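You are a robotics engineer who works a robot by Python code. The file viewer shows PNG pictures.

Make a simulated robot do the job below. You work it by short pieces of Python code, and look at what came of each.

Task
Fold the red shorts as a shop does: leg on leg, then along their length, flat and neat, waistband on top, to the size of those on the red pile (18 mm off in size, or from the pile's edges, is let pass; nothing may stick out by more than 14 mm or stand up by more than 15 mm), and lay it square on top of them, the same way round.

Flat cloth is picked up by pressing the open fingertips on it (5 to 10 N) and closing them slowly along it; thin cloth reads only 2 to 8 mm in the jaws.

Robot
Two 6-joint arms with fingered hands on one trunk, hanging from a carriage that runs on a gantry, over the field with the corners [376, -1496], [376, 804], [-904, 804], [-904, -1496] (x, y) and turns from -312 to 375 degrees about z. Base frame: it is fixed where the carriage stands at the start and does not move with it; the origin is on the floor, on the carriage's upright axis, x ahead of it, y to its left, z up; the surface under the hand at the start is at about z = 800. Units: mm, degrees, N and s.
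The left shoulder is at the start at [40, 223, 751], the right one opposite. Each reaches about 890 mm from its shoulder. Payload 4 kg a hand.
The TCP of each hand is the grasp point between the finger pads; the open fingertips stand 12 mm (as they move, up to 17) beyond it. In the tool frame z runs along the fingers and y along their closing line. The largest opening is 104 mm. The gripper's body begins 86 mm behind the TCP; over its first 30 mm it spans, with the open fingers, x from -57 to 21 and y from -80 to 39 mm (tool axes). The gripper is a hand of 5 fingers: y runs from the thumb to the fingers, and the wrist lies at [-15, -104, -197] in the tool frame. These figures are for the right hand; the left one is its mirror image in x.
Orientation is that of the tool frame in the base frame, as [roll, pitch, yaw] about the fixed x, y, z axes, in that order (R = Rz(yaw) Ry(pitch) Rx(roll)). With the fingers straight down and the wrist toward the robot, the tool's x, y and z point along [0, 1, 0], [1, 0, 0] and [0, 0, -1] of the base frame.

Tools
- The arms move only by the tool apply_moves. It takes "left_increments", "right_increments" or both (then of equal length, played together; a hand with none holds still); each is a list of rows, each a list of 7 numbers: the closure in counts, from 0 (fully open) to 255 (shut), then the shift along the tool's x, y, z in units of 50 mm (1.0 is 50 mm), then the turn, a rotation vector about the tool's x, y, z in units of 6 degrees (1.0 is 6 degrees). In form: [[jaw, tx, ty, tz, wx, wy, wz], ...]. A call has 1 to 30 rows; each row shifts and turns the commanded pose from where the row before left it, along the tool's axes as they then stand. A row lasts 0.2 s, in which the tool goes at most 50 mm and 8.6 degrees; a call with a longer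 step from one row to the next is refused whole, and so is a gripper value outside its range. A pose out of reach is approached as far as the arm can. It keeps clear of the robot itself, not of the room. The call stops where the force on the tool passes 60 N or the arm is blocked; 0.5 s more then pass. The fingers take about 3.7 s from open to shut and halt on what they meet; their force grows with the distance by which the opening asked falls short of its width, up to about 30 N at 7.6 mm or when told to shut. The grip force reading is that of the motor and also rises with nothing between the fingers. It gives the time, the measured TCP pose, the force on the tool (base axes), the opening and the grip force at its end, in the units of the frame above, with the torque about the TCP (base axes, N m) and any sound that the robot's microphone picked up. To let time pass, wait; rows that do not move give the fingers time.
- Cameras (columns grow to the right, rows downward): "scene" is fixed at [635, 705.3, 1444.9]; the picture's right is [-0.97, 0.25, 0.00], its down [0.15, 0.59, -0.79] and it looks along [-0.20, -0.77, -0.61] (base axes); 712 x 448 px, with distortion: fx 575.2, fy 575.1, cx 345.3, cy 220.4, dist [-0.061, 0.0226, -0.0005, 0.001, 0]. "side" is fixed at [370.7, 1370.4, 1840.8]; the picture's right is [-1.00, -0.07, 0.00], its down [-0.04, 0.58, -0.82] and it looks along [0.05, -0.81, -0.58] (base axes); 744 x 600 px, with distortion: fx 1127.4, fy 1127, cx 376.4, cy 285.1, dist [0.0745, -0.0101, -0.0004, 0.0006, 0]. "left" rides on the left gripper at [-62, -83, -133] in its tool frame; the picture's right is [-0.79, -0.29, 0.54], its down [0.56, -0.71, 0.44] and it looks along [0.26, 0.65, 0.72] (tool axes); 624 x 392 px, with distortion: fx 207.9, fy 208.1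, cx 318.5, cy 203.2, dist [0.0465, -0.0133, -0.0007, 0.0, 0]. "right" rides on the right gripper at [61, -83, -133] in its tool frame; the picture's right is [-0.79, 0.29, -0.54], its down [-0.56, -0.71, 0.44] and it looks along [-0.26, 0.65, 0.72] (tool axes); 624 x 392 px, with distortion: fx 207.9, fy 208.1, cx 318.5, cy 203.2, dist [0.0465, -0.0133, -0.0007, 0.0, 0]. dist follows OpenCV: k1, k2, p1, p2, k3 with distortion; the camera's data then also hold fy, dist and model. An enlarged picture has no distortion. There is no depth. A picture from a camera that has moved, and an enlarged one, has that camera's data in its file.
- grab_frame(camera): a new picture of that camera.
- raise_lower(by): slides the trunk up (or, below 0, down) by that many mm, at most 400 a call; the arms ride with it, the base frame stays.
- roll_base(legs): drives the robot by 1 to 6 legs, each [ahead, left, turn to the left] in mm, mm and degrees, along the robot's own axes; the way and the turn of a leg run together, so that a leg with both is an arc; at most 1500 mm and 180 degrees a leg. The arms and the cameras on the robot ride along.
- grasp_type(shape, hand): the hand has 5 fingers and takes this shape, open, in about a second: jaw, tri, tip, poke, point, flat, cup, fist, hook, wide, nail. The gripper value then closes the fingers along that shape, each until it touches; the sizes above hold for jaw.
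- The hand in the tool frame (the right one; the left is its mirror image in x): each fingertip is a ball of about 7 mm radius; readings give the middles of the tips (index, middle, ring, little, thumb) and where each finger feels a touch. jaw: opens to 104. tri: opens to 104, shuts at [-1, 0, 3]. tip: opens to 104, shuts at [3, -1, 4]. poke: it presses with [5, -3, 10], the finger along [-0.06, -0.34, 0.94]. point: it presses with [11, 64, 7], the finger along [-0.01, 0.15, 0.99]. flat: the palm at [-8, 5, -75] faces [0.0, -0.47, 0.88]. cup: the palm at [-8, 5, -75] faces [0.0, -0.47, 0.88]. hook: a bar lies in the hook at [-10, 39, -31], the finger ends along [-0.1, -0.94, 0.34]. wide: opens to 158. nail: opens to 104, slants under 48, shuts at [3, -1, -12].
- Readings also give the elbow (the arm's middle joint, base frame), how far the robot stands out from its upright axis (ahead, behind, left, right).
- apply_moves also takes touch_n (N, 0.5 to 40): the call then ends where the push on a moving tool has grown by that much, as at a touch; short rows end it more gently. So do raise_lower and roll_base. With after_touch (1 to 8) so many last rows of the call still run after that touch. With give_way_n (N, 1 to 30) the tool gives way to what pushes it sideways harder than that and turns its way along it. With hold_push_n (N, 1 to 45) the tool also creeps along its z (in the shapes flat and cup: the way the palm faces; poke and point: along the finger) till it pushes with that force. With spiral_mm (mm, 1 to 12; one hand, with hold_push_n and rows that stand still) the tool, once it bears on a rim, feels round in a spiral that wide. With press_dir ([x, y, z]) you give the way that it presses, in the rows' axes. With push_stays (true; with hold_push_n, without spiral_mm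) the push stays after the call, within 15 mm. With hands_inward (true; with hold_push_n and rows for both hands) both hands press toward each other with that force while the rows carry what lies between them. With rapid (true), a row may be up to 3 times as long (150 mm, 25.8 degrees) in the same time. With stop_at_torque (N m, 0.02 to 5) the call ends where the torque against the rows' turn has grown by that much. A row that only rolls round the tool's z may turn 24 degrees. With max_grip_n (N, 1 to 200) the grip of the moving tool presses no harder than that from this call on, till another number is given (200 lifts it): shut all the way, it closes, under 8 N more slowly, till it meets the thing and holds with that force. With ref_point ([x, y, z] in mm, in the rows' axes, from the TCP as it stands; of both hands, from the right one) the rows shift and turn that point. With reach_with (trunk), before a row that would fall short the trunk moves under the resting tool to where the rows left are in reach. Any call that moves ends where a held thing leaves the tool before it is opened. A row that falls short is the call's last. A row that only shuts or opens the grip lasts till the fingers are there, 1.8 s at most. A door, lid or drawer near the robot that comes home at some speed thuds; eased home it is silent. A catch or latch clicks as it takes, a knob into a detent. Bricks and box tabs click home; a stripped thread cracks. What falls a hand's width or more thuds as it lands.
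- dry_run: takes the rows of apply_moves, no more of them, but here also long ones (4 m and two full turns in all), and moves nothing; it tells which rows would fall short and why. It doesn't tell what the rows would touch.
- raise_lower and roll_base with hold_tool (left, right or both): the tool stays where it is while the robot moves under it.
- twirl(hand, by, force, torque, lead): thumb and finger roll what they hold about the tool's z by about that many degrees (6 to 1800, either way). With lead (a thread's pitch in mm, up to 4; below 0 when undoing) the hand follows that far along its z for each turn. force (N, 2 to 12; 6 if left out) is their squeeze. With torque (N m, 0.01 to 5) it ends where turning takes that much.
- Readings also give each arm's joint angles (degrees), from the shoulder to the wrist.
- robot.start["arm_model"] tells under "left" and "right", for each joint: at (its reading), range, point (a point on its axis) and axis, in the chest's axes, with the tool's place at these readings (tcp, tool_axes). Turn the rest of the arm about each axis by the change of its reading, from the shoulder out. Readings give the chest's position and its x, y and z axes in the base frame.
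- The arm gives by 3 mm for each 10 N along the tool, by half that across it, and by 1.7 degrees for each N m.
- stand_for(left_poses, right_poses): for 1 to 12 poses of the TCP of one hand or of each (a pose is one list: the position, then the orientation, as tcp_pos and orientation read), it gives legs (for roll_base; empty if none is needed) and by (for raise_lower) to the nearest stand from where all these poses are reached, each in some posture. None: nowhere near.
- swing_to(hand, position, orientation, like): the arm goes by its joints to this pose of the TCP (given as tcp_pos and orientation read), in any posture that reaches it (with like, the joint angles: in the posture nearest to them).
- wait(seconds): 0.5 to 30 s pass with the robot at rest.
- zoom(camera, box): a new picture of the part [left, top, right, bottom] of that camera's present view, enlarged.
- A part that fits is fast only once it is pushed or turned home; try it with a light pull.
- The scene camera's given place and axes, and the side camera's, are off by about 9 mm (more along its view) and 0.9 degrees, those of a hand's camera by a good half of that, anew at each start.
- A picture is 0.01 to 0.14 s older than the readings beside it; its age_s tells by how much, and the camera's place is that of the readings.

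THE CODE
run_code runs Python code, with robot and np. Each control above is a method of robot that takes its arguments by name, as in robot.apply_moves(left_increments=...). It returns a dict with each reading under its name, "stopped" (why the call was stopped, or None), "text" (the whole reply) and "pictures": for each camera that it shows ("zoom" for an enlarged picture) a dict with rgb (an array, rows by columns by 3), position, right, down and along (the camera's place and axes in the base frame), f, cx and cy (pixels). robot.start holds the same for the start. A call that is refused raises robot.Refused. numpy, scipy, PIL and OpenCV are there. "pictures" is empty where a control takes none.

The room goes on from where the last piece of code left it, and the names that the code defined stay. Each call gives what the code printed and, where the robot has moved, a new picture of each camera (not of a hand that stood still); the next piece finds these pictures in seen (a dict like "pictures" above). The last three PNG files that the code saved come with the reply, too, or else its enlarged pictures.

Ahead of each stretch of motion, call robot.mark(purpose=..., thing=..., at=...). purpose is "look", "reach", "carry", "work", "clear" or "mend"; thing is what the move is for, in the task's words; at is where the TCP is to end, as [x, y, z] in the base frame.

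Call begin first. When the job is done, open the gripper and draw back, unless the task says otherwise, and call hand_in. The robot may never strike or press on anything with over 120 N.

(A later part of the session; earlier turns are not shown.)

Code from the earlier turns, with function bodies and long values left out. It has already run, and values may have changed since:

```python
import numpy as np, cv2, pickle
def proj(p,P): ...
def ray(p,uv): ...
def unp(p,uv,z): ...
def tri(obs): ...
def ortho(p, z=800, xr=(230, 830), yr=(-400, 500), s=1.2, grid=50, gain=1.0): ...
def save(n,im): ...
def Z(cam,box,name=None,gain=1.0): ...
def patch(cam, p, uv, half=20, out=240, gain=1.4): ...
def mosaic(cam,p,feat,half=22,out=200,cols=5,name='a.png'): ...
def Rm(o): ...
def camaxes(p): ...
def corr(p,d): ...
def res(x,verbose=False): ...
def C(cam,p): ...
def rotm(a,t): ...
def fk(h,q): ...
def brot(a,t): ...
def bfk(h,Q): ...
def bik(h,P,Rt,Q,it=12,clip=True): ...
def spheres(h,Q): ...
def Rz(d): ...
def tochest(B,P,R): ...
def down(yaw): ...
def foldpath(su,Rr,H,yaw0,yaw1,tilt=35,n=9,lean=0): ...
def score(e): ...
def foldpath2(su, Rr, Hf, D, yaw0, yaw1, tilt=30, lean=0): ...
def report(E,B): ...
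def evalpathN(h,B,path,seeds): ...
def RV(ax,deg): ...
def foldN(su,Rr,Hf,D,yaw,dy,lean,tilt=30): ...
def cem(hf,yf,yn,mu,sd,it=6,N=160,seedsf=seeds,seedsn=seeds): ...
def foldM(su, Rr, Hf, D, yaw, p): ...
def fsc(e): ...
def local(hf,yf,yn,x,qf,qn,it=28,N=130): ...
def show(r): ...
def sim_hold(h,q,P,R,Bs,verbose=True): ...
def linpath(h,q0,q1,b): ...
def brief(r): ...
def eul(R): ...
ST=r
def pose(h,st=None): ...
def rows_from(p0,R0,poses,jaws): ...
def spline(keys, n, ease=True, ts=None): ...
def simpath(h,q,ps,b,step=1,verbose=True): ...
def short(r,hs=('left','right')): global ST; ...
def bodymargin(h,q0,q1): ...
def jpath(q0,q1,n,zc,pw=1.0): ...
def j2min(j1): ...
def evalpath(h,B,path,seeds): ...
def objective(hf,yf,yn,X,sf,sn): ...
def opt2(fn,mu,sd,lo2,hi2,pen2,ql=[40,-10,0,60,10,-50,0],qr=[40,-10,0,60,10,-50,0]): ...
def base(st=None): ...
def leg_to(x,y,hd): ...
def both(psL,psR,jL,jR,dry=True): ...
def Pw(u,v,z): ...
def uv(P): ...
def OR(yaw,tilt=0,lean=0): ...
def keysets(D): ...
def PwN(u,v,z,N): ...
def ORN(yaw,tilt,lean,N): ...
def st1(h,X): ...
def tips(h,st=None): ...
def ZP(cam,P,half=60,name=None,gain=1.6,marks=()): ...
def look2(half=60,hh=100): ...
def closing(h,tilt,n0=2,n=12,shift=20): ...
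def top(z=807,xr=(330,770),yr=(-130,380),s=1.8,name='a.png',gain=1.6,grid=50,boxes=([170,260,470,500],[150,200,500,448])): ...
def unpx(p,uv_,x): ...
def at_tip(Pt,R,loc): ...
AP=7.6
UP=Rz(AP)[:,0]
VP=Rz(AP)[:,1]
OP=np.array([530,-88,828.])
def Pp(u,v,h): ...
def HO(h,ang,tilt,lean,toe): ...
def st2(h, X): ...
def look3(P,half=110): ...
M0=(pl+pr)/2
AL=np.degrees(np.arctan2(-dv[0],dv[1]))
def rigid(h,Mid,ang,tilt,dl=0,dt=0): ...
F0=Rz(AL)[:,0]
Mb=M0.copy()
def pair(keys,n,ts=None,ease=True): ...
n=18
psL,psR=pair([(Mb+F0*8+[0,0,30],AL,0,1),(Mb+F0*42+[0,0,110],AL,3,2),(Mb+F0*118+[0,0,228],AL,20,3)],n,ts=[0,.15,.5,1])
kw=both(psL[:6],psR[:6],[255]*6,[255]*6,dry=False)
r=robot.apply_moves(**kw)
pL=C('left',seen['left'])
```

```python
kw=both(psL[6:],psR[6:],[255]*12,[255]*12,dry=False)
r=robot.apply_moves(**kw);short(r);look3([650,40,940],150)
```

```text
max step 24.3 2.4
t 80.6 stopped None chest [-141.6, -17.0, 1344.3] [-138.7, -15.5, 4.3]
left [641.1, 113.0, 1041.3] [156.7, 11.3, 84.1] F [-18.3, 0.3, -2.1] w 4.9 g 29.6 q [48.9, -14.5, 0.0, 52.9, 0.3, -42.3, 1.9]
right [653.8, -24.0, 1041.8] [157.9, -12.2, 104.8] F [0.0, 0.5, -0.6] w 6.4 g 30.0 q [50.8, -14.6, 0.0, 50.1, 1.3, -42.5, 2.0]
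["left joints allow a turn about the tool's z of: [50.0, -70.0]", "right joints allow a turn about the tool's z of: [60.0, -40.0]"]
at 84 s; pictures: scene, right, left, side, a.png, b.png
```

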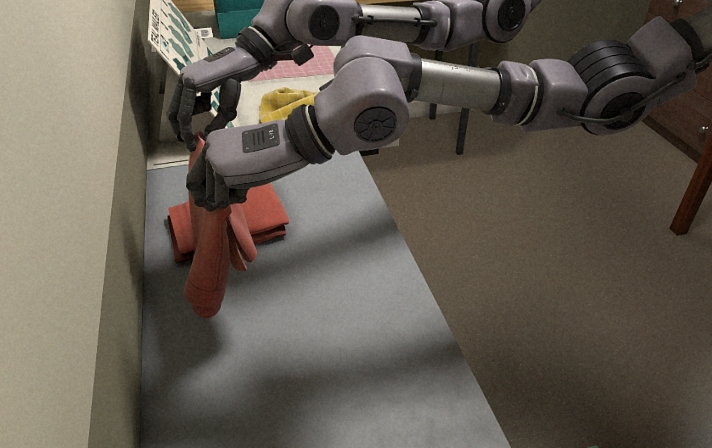

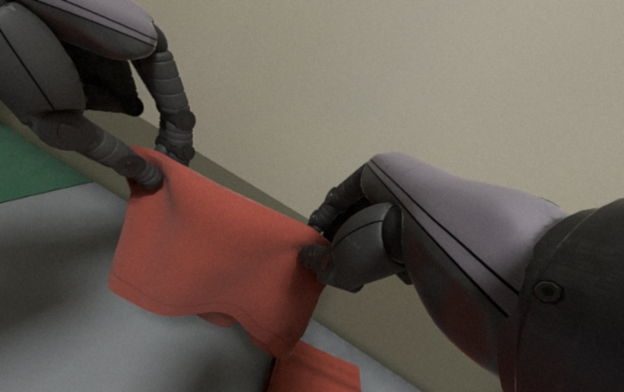

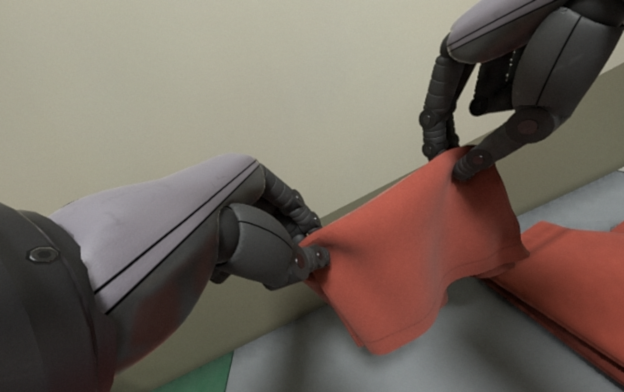

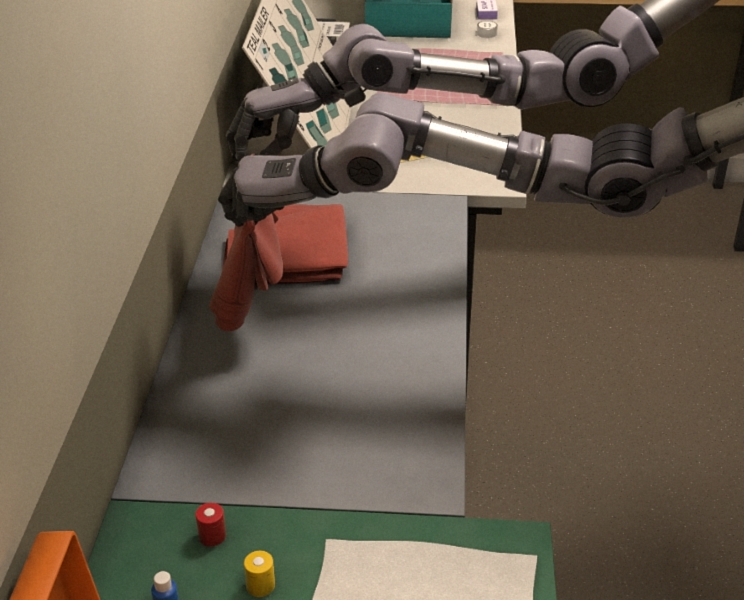

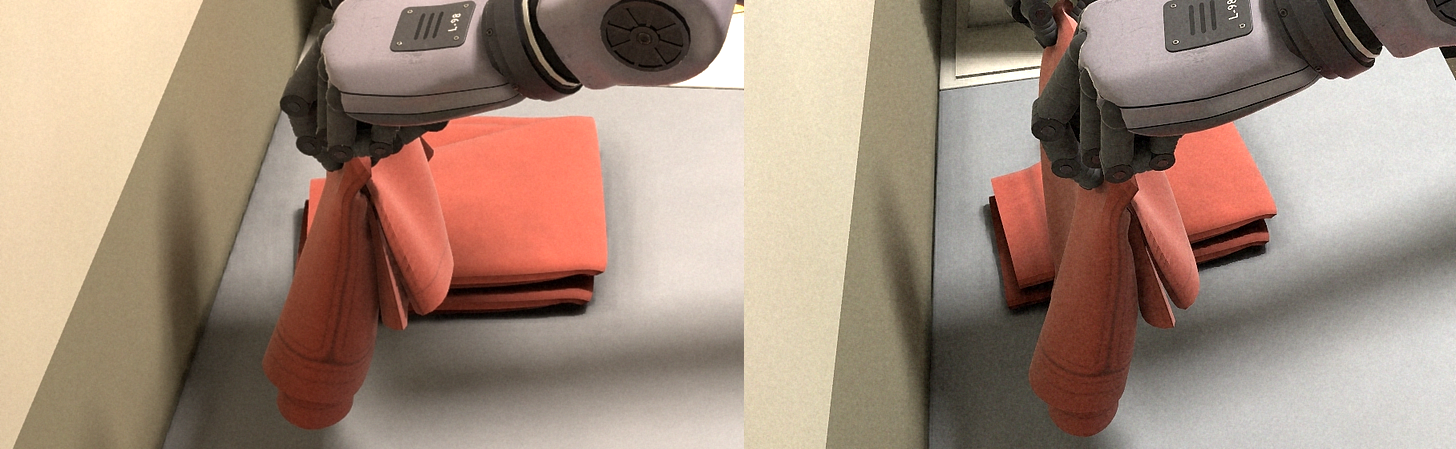

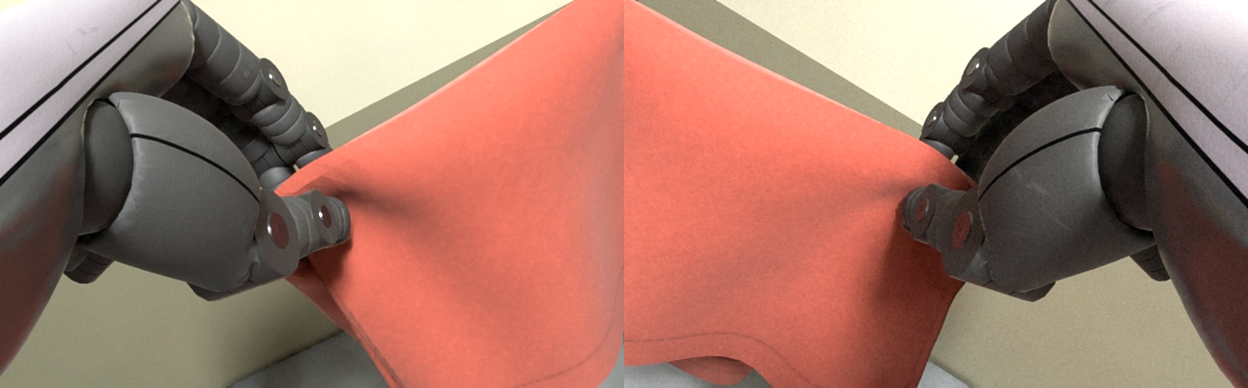

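```python
r=robot.wait(seconds=0.5);short(r);print(r['text'])
HS_={}
HS_['side']=ZP('side',[650,60,940],90,gain=1.6);HS_['scene']=ZP('scene',[650,60,930],125,gain=1.6)
HS_['left']=ZP('left',[640,30,960],190,gain=1.6);HS_['right']=ZP('right',[640,50,960],190,gain=1.6)
save('a.png',HS_['side']['im']);save('b.png',HS_['scene']['im']);save('c.png',np.hstack([HS_['left']['im'],HS_['right']['im']]))
```

```text
t 87.4 stopped None chest [-141.5, -16.9, 1344.3] [-138.7, -15.5, 4.3]
left [639.0, 113.0, 1041.8] [156.6, 11.3, 84.0] F [-0.3, 0.3, -0.6] w 2.3 g 29.7 q [48.3, -14.6, 0.0, 54.0, 0.1, -42.8, 1.8]
right [653.9, -23.9, 1041.8] [157.9, -12.2, 104.8] F [-0.1, 0.4, -0.9] w 6.4 g 29.9 q [50.8, -14.6, 0.0, 50.1, 1.3, -42.5, 2.0]
t: 87.4
left_tcp_pos: [639.0, 113.0, 1041.8]
left_orientation: [156.6, 11.3, 84.0]
left_ft_force: [-0.3, 0.3, -0.6]
left_mean force: [-0.17, 0.1, -0.38]
left_ft_torque: [-0.08, 0.01, -0.08]
left_gripper_width: 2.3
left_grip_force: 29.7
left_shape: tri
left_fingertips: [[-6.5, 9.8, 3.8], [10.0, 8.0, 3.7], [27.1, -5.3, -66.2], [43.1, -6.7, -70.8], [-2.2, -7.3, 2.8]]
left_joint angles: [48.3, -14.6, 0.0, 54.0, 0.1, -42.8, 1.8]
left_elbow: [157.0, 141.0, 1146.0]
right_tcp_pos: [653.9, -23.9, 1041.8]
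right_orientation: [157.9, -12.2, 104.8]
right_ft_force: [-0.1, 0.4, -0.9]
right_mean force: [-0.08, 0.54, -0.78]
right_ft_torque: [0.02, -0.01, -0.01]
right_gripper_width: 6.4
right_grip_force: 29.9
right_shape: tri
right_fingertips: [[7.1, 12.4, 4.1], [-10.0, 10.2, 2.8], [-26.9, -5.2, -65.8], [-43.0, -6.9, -71.2], [1.5, -3.9, 0.5]]
right_joint angles: [50.8, -14.6, 0.0, 50.1, 1.3, -42.5, 2.0]
right_elbow: [185.0, -130.0, 1157.0]
trunk travel left (down, up): [-677.0, 123.0]
robot x, y, heading: [-138.7, -15.5, 4.3]
stands out: [840.0, 90.0, 290.0, 290.0]
chest position: [-141.5, -16.9, 1344.3]
chest axes: [[0.9974, 0.0726, -0.0002], [-0.0726, 0.9974, 0.0], [0.0002, 0.0, 1.0]]
at 89 s; pictures: scene, side, a.png, b.png, c.png
```

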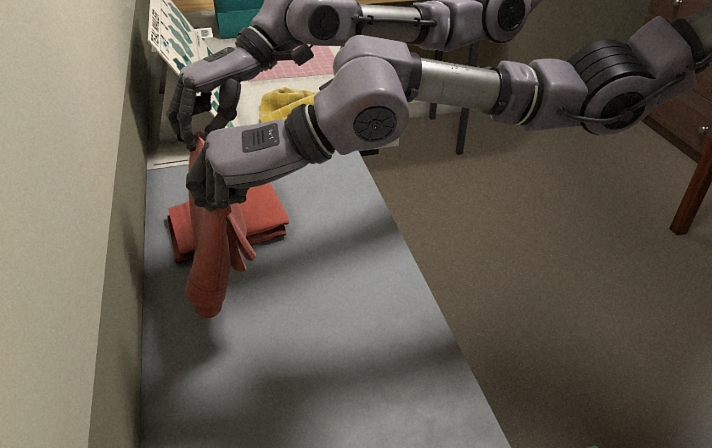

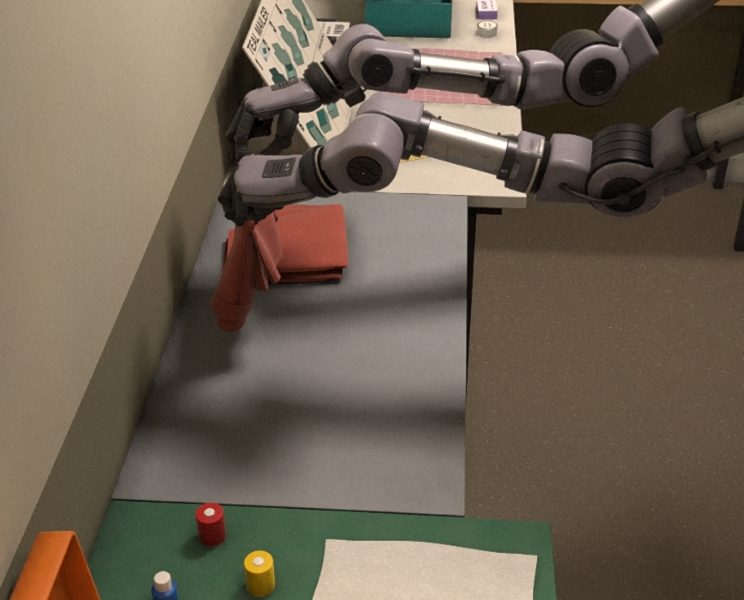

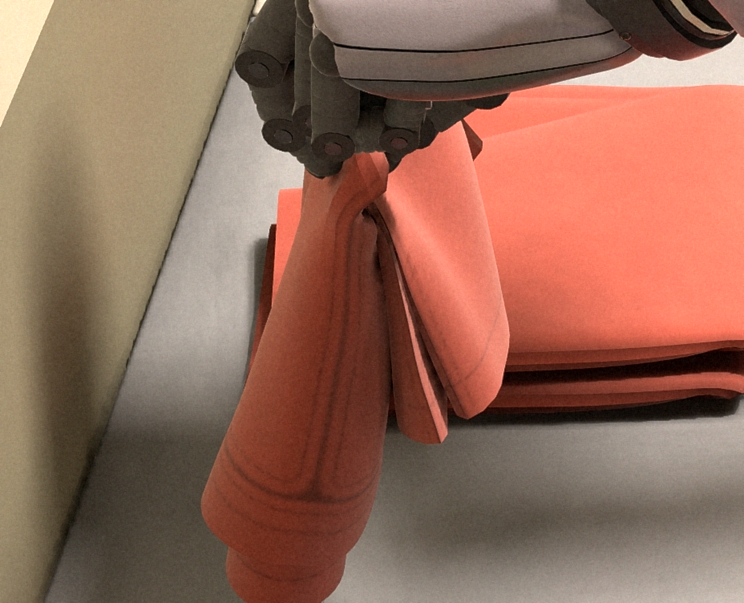

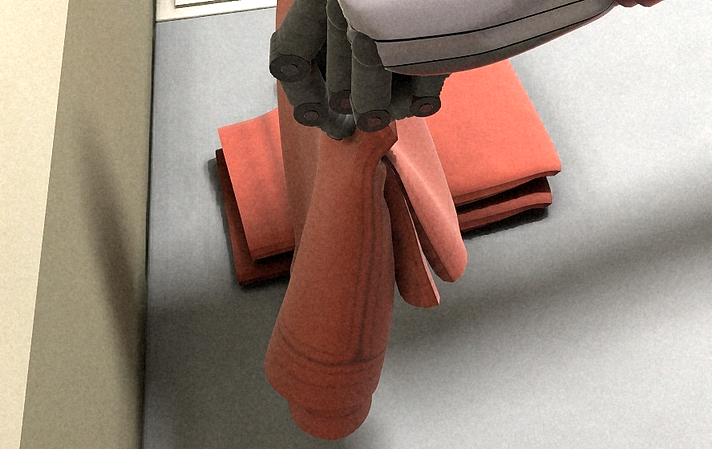

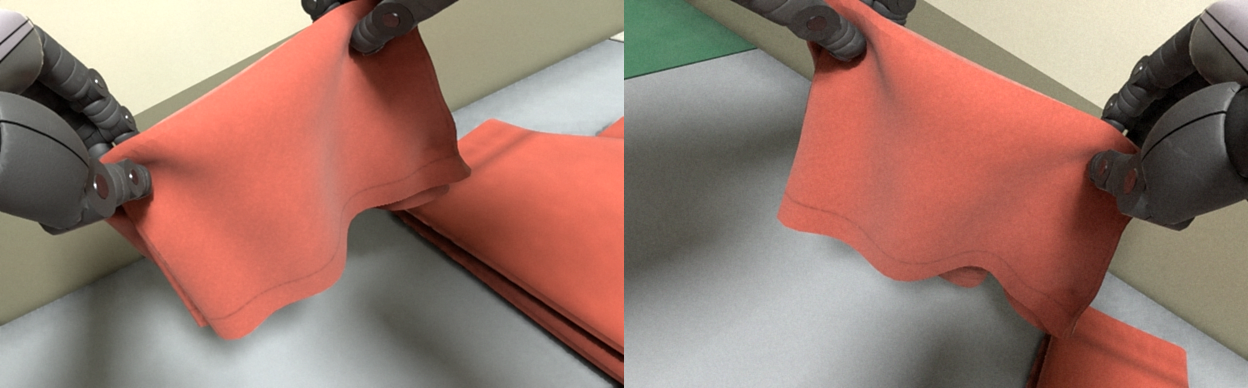

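```python
H=HS_
for nm,o in dict(legL=[(H['side'],(466,418)),(H['scene'],(452,282)),(H['left'],(228,338)),(H['right'],(158,220))],leg2L=[(H['side'],(442,442)),(H['scene'],(438,305)),(H['left'],(200,327))],legR=[(H['left'],(470,172)),(H['right'],(452,335))],
   Tseam=[(H['side'],(317,497)),(H['scene'],(358,358))],wave=[(H['left'],(335,283)),(H['right'],(280,279))],wave2=[(H['left'],(365,207)),(H['right'],(360,266))]).items():
    X,e=tri(o);print(nm,X.round(0),e)
print((pose('left')[0]+pose('right')[0])/2)
for nm,cam,uv_,y in(('loop bottom','scene',(330,440),135),('loop far','scene',(265,370),120),('loop near','scene',(384,370),120)):
    p=H[cam];d=ray(p,uv_);print(nm,(p['position']+d*(y-p['position'][1])/d[1]).round(0))
```

```text
legL [609. 111. 928.] [2.4, 2.8, 2.1, 3.1]
leg2L [619. 124. 927.] [1.1, 1.5, 0.7]
legR [640. -62. 922.] [1.7, 1.7]
Tseam [661. 128. 906.] [0.1, 0.1]
wave [619.  42. 914.] [1.5, 1.5]
wave2 [635.   6. 941.] [1.0, 1.0]
[ 646.45   44.55 1041.8 ]
loop bottom [680. 135. 862.]
loop far [704. 120. 901.]
loop near [650. 120. 888.]
at 89 s; pictures: none, as the robot has not moved
```

```python
def up_(P): d=np.array(P,float)-OP;return np.array([d@UP,d@VP,d[2]])
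b=base();Mid=(pose('left')[0]+pose('right')[0])/2;rel=Rz(-b[3])@(Mid-b[:3]);print(rel)
HD=8.3;T_=Pp(158,-101,0)-Rz(HD)@rel;print(T_,leg_to(T_[0],T_[1],HD))
robot.mark(purpose='carry',thing='folded red shorts onto the red pile',at=Pp(14,-101,20).round(0).tolist())
r=robot.roll_base(legs=[leg_to(T_[0],T_[1],HD)]);short(r);print(up_(pose('left')[0]),up_(pose('right')[0]))
def look4(P,half=110,hh=190):
    global HS_
    HS_={'side':ZP('side',P,half,gain=1.5),'scene':ZP('scene',P,half,gain=1.5),'left':ZP('left',P,hh,gain=1.6),'right':ZP('right',P,hh,gain=1.6)}
    save('a.png',np.hstack([HS_['side']['im'][75:524],HS_['scene']['im'][:449]]));save('b.png',np.hstack([HS_['left']['im'],HS_['right']['im']]))
look4(Pp(150,-100,80))
```

```text
[ 790.33196733    4.08490167 -302.5       ]
[ -81.49423193 -285.34769579 1130.5       ] [30.518534462738394, -273.434371243433, 4.136825252353036]
t 91.7 stopped None chest [-82.2, -286.2, 1344.3] [-82.8, -288.3, 8.4]
left [687.2, -101.0, 1041.8] [156.6, 11.3, 88.1] F [0.4, -0.2, -0.4] w 2.0 g 30.3 q [48.3, -14.6, 0.0, 54.0, 0.1, -42.7, 1.8]
right [711.7, -236.5, 1041.9] [157.9, -12.3, 108.9] F [0.3, 0.5, -0.4] w 6.4 g 30.0 q [50.8, -14.6, 0.0, 50.1, 1.3, -42.5, 2.1]
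[154.09974985 -33.67650657 213.8       ] [ 160.46378971 -171.22649384  213.9       ]
at 92 s; pictures: scene, right, left, side, a.png, b.png
```

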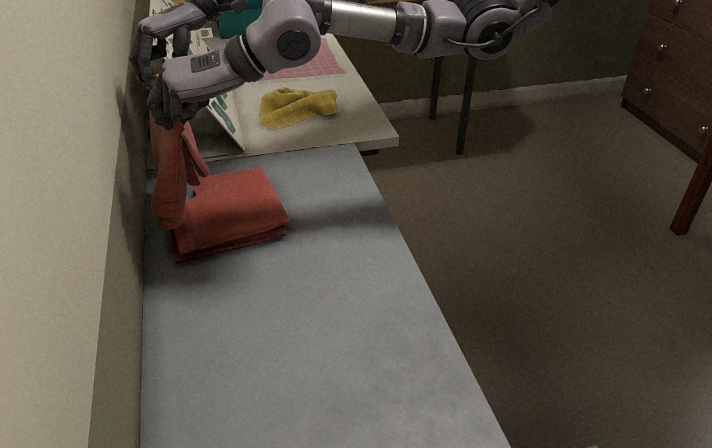

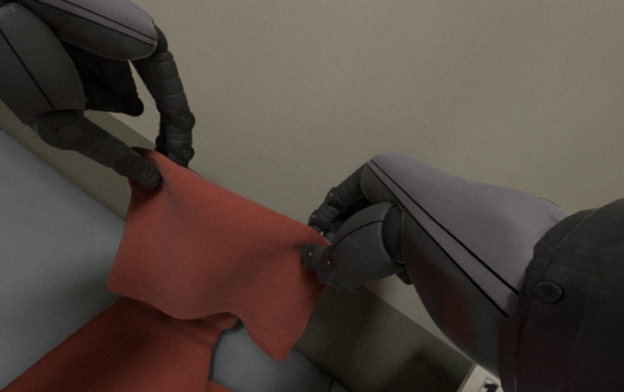

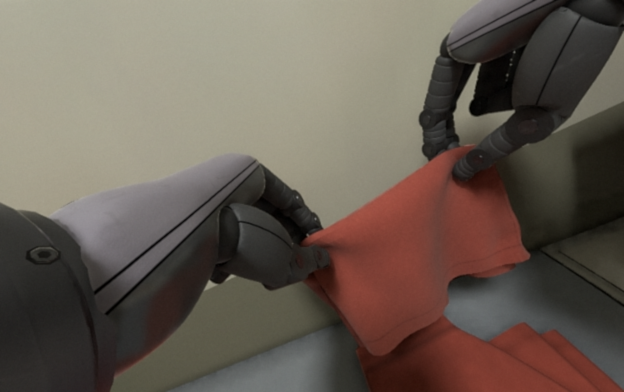

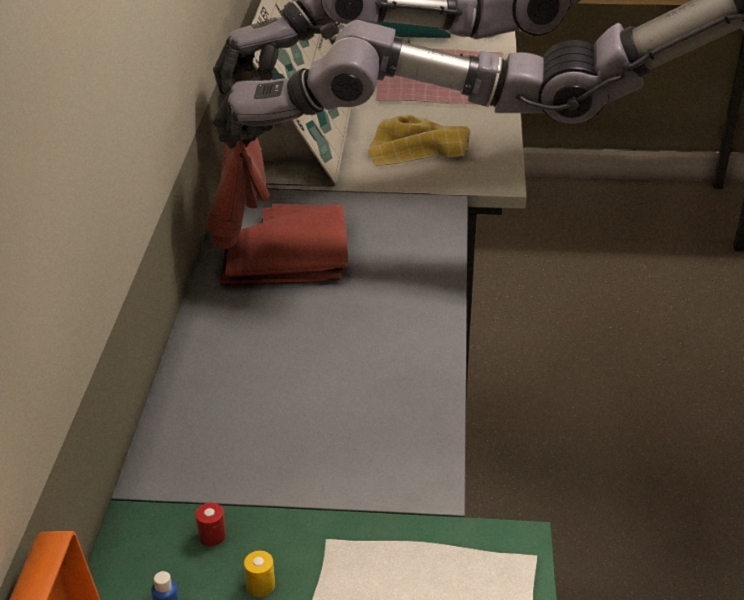

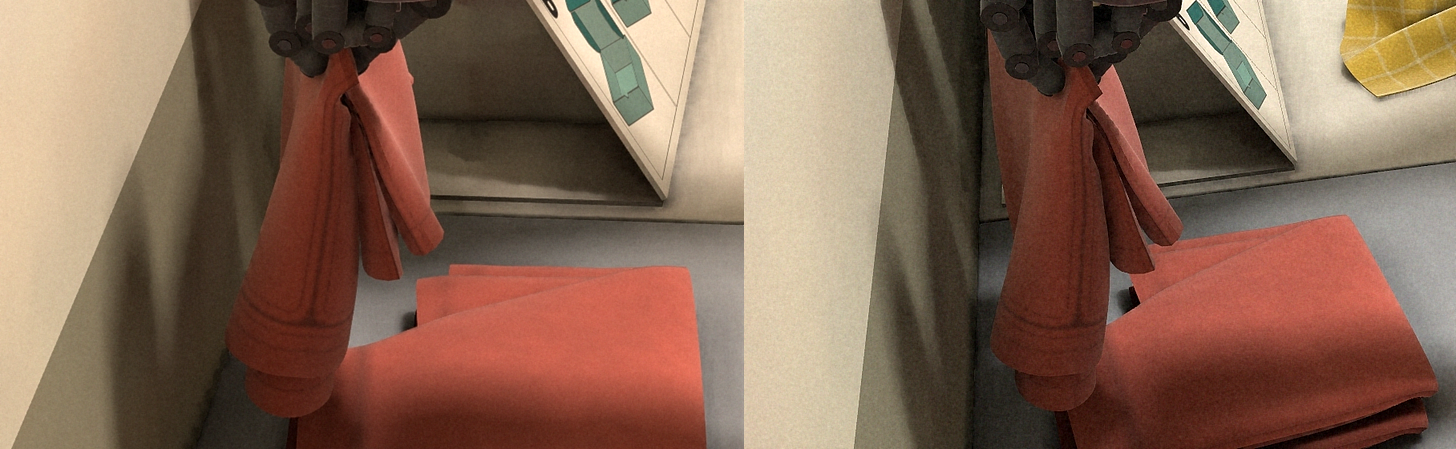

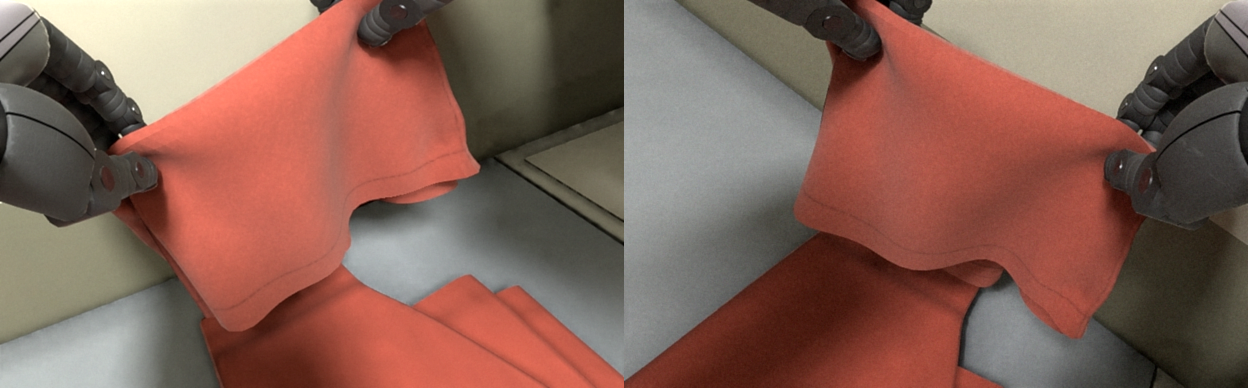

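```python
AN=AP+2.2;VM=-101.5
n=12
psL,psR=pair([(Pp(172,VM,197),AN,28,1.5),(Pp(173,VM,162),AN,33,0),(Pp(163,VM,134),AN,35,0)],n)
simpath('left',ST['left_joint angles'],psL,base(),4);simpath('right',ST['right_joint angles'],psR,base(),3)
# knuckle clearance to the wall (tool-frame points of the index and middle finger backs)
print(min(785-(P+R@np.array(v))[0] for P,R in psR for v in([8,56,-28],[-12,56,-28],[8,52,-60],[-12,52,-60],[0,34,6])))
kw=both(psL,psR,[255]*n,[255]*n)
```

```text
left [ 691. -100. 1039.] [ 48. -15.   0.  53.  -0. -40.   2.] err [0.] sv [0.31] wall 60.0 low 1083.0 body 190.0
left [ 703.  -98. 1014.] [ 46. -15.   0.  46.  -5. -24.   3.] err [0.] sv [0.2] wall 57.0 low 1058.0 body 185.0
left [701. -98. 978.] [ 45. -15.   0.  38. -11. -11.   7.] err [0.] sv [0.08] wall 60.0 low 1013.0 body 185.0
left [693. -99. 962.] [ 43. -14.   0.  37. -13.  -7.   8.] err [0.] sv [0.04] wall 68.0 low 994.0 body 182.0
right [ 715. -236. 1039.] [ 51. -15.   0.  49.   2. -40.   1.] err [0.] sv [0.29] wall 26.0 low 1095.0 body 194.0
right [ 726. -234. 1022.] [ 49. -14.   0.  45.   3. -28.  -4.] err [0.] sv [0.24] wall 22.0 low 1070.0 body 192.0
right [ 727. -234.  994.] [ 48. -14.   0.  40.   4. -18.  -6.] err [0.] sv [0.16] wall 25.0 low 1035.0 body 191.0
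right [ 722. -234.  971.] [ 47. -14.   0.  38.   7. -13. -10.] err [0.] sv [0.12] wall 32.0 low 1007.0 body 189.0
right [ 717. -235.  962.] [ 46. -14.   0.  38.   9. -12. -12.] err [0.] sv [0.11] wall 38.0 low 996.0 body 187.0
19.493561951055426
max step 9.6 2.7
['every row is in reach']
at 92 s; pictures: scene, side
```

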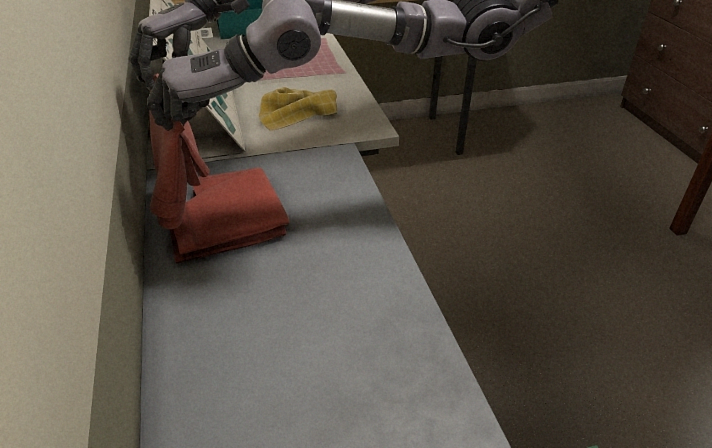

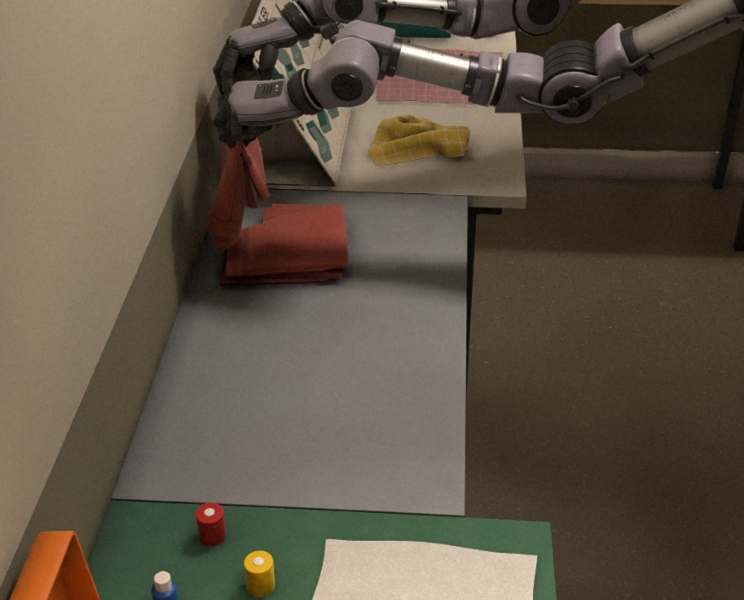

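```python
n=6
psL,psR=pair([(Pp(174,VM,200),AN,34,0)],n)
simpath('left',ST['left_joint angles'],psL[-1:],base());simpath('right',ST['right_joint angles'],psR[-1:],base())
kw=both(psL,psR,[255]*n,[255]*n)
r=robot.apply_moves(**kw);short(r)
r=robot.raise_lower(by=-60);short(r);print(up_(pose('left')[0]),up_(pose('right')[0]))
look4(Pp(170,-100,50))
```

```text
left [ 704.  -98. 1028.] [ 45. -15.   0.  49.  -8. -21.   3.] err [0.] sv [0.17] wall 57.0 low 1060.0 body 180.0
right [ 728. -234. 1028.] [ 47. -15.   0.  47.   2. -23.  -5.] err [0.] sv [0.2] wall 26.0 low 1065.0 body 186.0
max step 4.6 3.0
['every row is in reach']
t 94.7 stopped None chest [-82.2, -286.8, 1344.3] [-82.7, -288.8, 8.4]
left [704.2, -97.8, 1027.9] [143.2, 6.0, 88.7] F [0.3, -0.7, -1.0] w 2.0 g 30.2 q [44.7, -15.5, 0.0, 48.8, -7.9, -20.7, 3.1]
right [727.5, -234.0, 1027.7] [144.5, -6.9, 111.2] F [-0.2, 1.3, -0.9] w 6.1 g 29.8 q [47.1, -14.9, 0.0, 47.3, 2.0, -23.2, -5.5]
["left joints allow a turn about the tool's z of: [0.0, 0.0]", "right joints allow a turn about the tool's z of: [0.0, -50.0]"]
t 96.2 stopped None chest [-81.9, -286.7, 1284.9] [-82.6, -288.8, 8.4]
left [704.8, -97.5, 969.0] [143.2, 5.9, 88.8] F [0.7, -1.0, -0.9] w 2.0 g 30.7 q [44.7, -15.5, 0.0, 48.8, -7.9, -20.6, 3.0]
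right [728.2, -234.1, 968.5] [144.5, -6.9, 111.2] F [0.3, 1.6, -0.6] w 6.1 g 30.1 q [47.1, -14.9, 0.0, 47.2, 2.1, -23.1, -5.6]
[172.00804073 -32.53496465 141.        ] [ 177.13626146 -171.02980698  140.5       ]
at 97 s; pictures: scene, right, left, side, a.png, b.png
```

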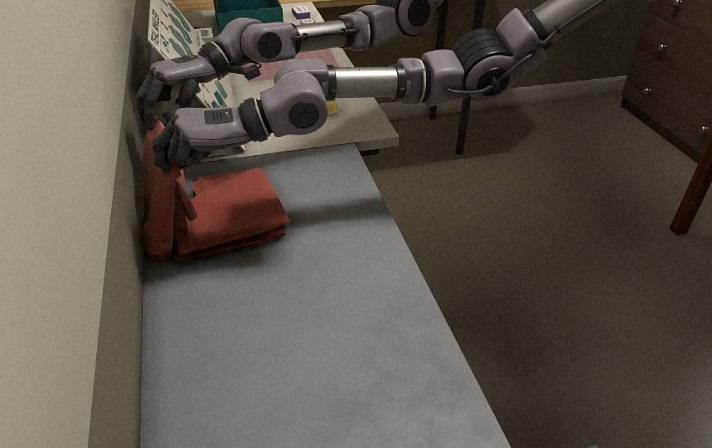

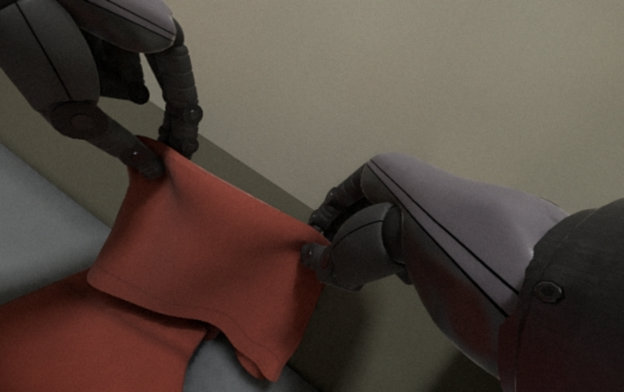

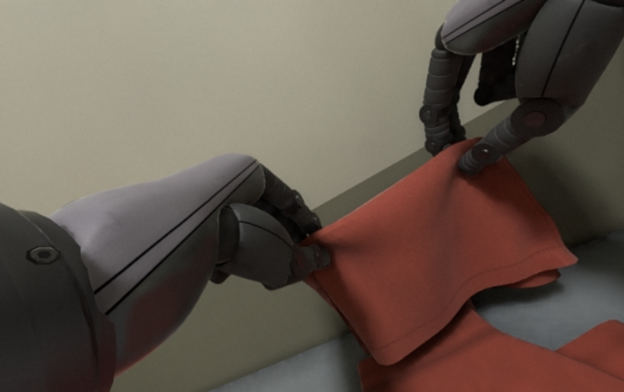

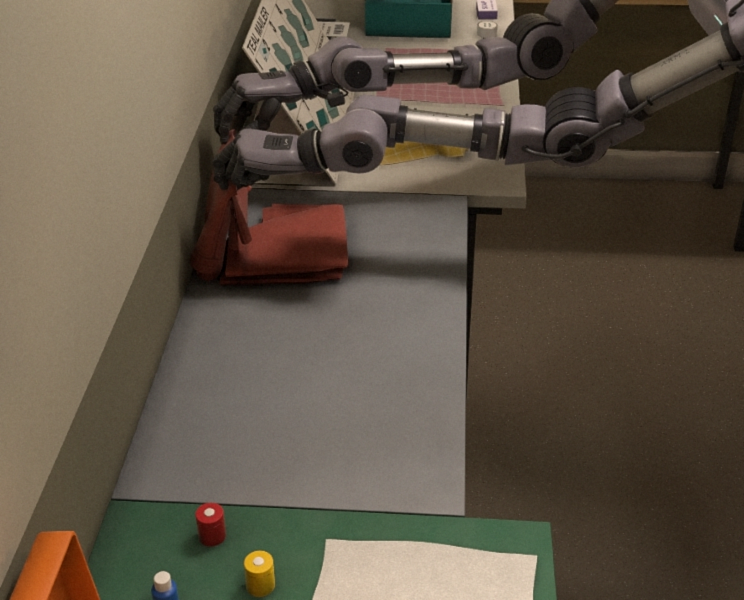

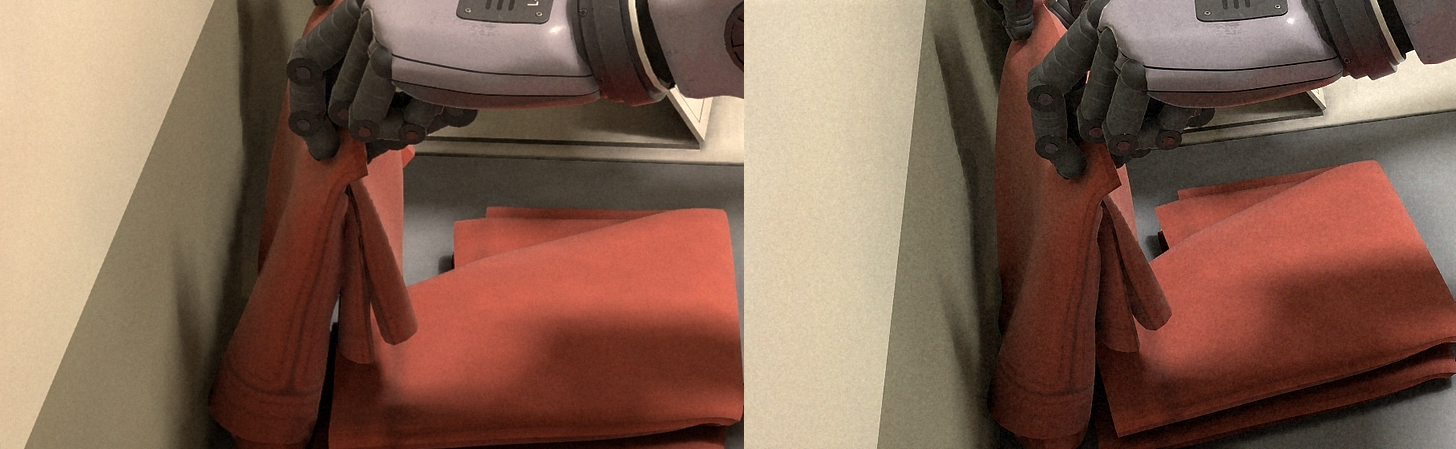

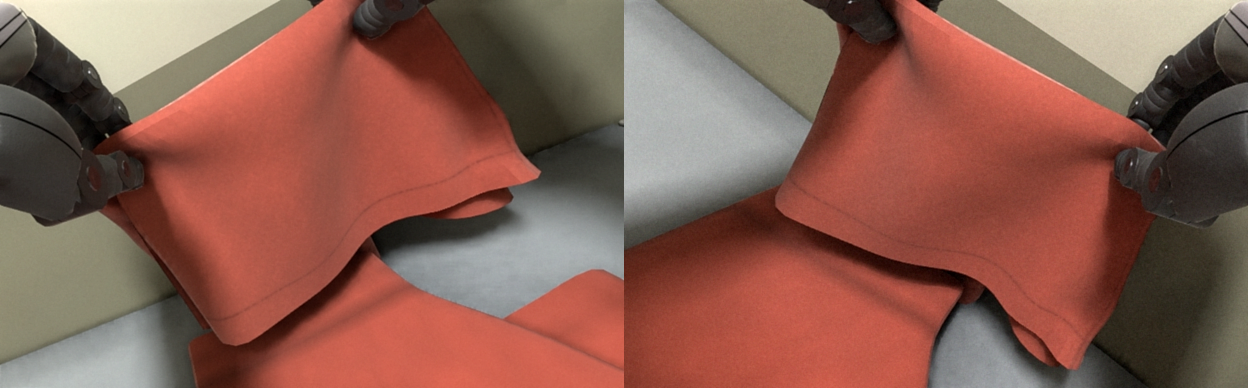

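```python
H=HS_
for nm,o in dict(legL=[(H['side'],(395,345+75)),(H['scene'],(1152-744,330)),(H['left'],(230,345)),(H['right'],(779-624,208))],leg2L=[(H['side'],(368,363+75)),(H['scene'],(1135-744,352)),(H['left'],(207,329))],legR=[(H['left'],(540,174)),(H['right'],(1075-624,368))],leg2R=[(H['left'],(512,195)),(H['right'],(1050-624,366))],
   mid=[(H['left'],(372,232)),(H['right'],(955-624,272))]).items():
    X,e=tri(o);print(nm,up_(X).round(0),e)
n=6
psL,psR=pair([(Pp(158,VM,109),AN,32,1)],n)
simpath('left',ST['left_joint angles'],psL[-1:],base());simpath('right',ST['right_joint angles'],psR[-1:],base())
kw=both(psL,psR,[255]*n,[255]*n)
```

```text
legL [158. -31.  25.] [2.0, 3.6, 2.5, 2.9]
leg2L [172. -20.  24.] [0.8, 1.0, 1.1]
legR [ 157. -201.   31.] [0.8, 0.8]
leg2R [ 162. -191.   20.] [0.6, 0.6]
mid [ 164. -122.   38.] [0.2, 0.2]
left [ 688. -100.  937.] [ 42. -15.   0.  51.  -4. -21.   0.] err [0.] sv [0.18] wall 73.0 low 975.0 body 176.0
right [ 712. -236.  937.] [ 44. -15.   0.  49.   4. -23.  -7.] err [0.] sv [0.21] wall 39.0 low 978.0 body 181.0
max step 7.5 0.5
['every row is in reach']
at 97 s; pictures: scene, side
```

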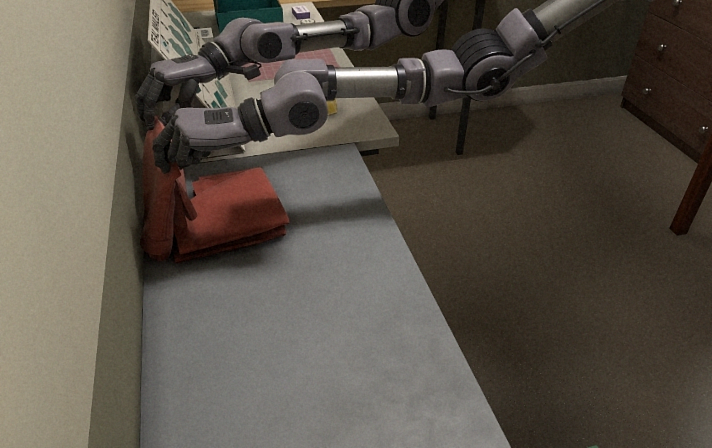

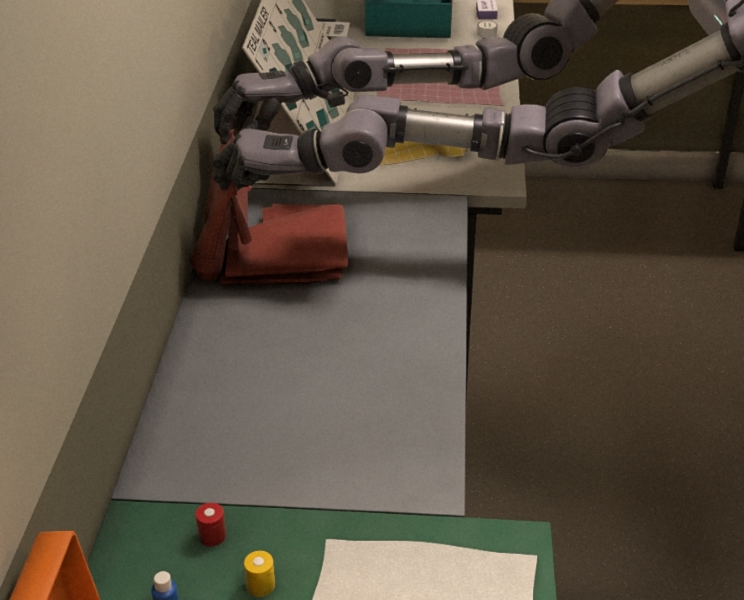

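```python
psL,psR=pair([(Pp(157,VM,106),AN,32,1)],n)
kw=both(psL,psR,[255]*n,[255]*n)
r=robot.apply_moves(**kw);short(r);print(up_(pose('left')[0]),up_(pose('right')[0]))
look4(Pp(160,-100,30))
```

```text
max step 8.1 0.5
['every row is in reach']
t 98.7 stopped None chest [-82.1, -286.7, 1284.9] [-82.7, -288.8, 8.4]
left [686.8, -99.2, 933.1] [145.4, 7.4, 87.9] F [0.7, -0.6, -0.3] w 2.0 g 29.6 q [41.4, -15.0, 0.0, 50.8, -2.5, -21.6, -1.3]
right [710.6, -235.8, 934.0] [145.7, -7.8, 111.1] F [0.0, 1.5, -0.6] w 6.1 g 30.1 q [43.3, -15.0, 0.0, 48.8, 3.3, -22.4, -6.7]
["left joints allow a turn about the tool's z of: [0.0, 0.0]", "right joints allow a turn about the tool's z of: [0.0, -50.0]"]
[153.94132514 -31.83941604 105.1       ] [ 159.46603209 -170.38716093  106.        ]
at 99 s; pictures: scene, right, left, side, a.png, b.png
```

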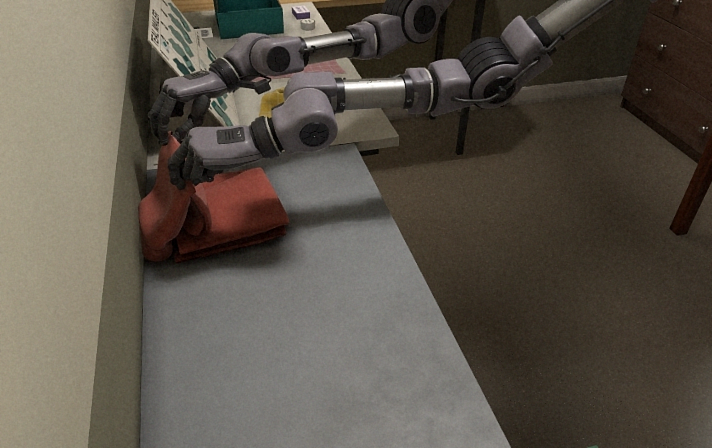

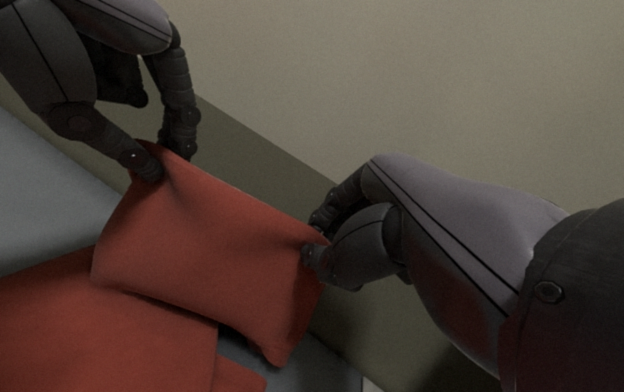

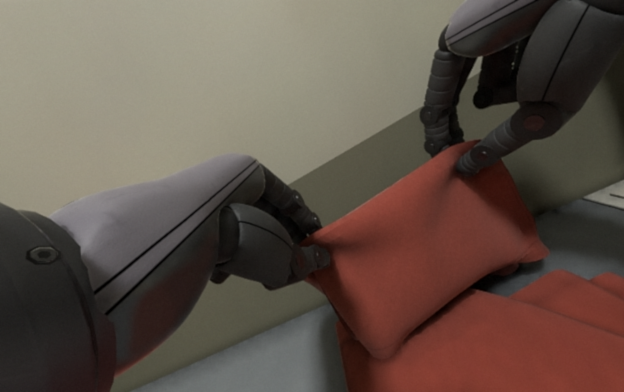

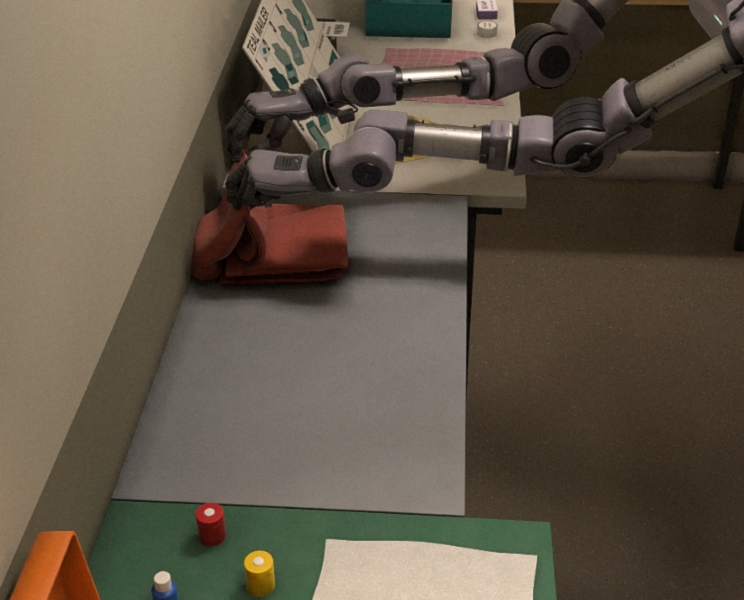

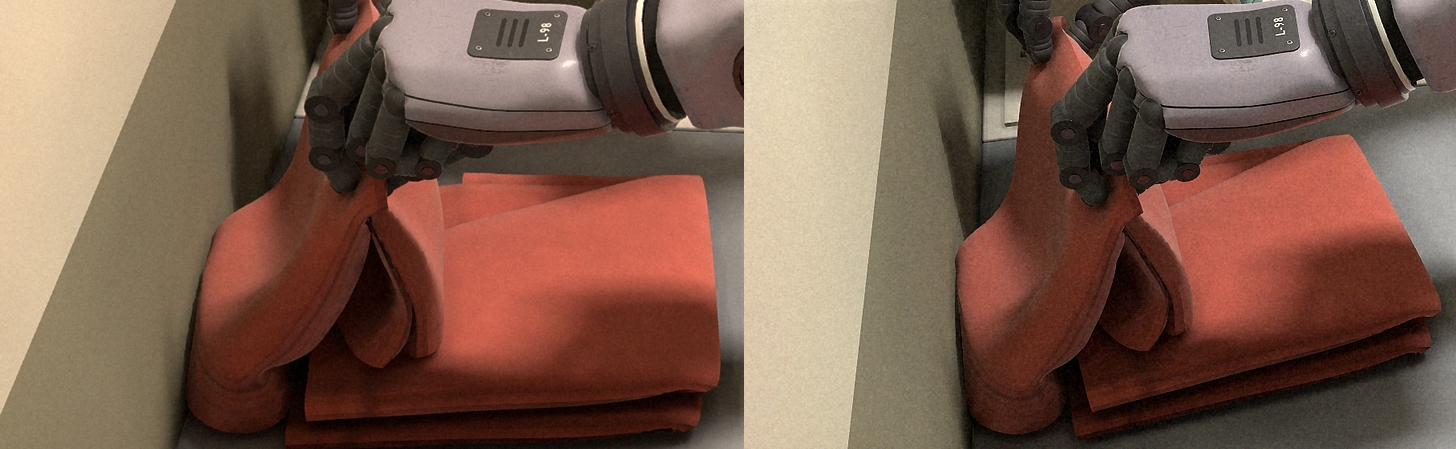

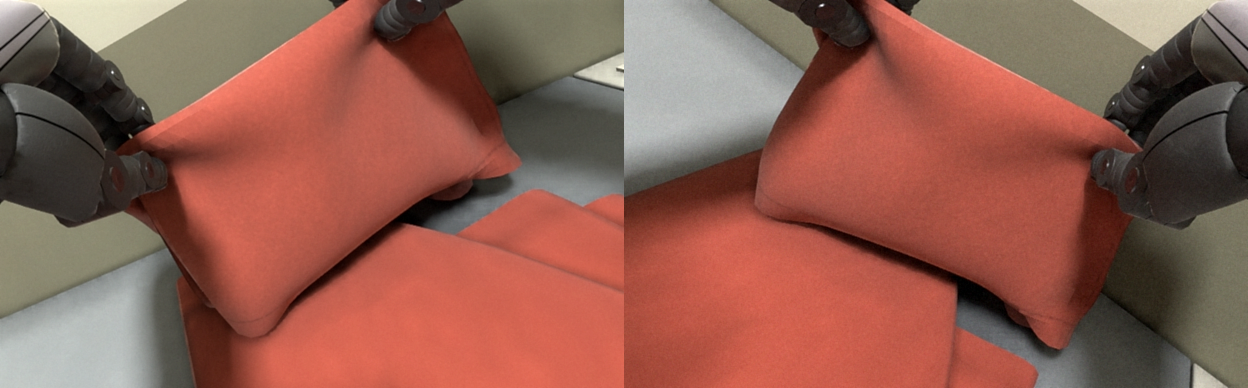

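```python
b=base();t_=b[:2]-UP[:2]*52
r=robot.roll_base(legs=[leg_to(t_[0],t_[1],b[3])]);short(r);print(up_(pose('left')[0]),up_(pose('right')[0]))
look4(Pp(140,-100,30))
```

```text
t 100.3 stopped None chest [-133.3, -292.5, 1284.9] [-134.8, -289.0, 8.1]
left [635.4, -105.1, 933.7] [145.4, 7.4, 87.9] F [0.8, -0.3, -0.6] w 2.0 g 29.9 q [41.3, -15.0, 0.0, 51.0, -2.6, -21.7, -1.3]
right [659.3, -241.4, 933.8] [145.7, -7.8, 111.1] F [-0.1, 0.9, -0.6] w 6.1 g 30.0 q [43.3, -15.0, 0.0, 48.8, 3.3, -22.3, -6.7]
[102.21253367 -30.88960927 105.7       ] [ 107.87603909 -169.15321513  105.8       ]
at 100 s; pictures: scene, right, left, side, a.png, b.png
```

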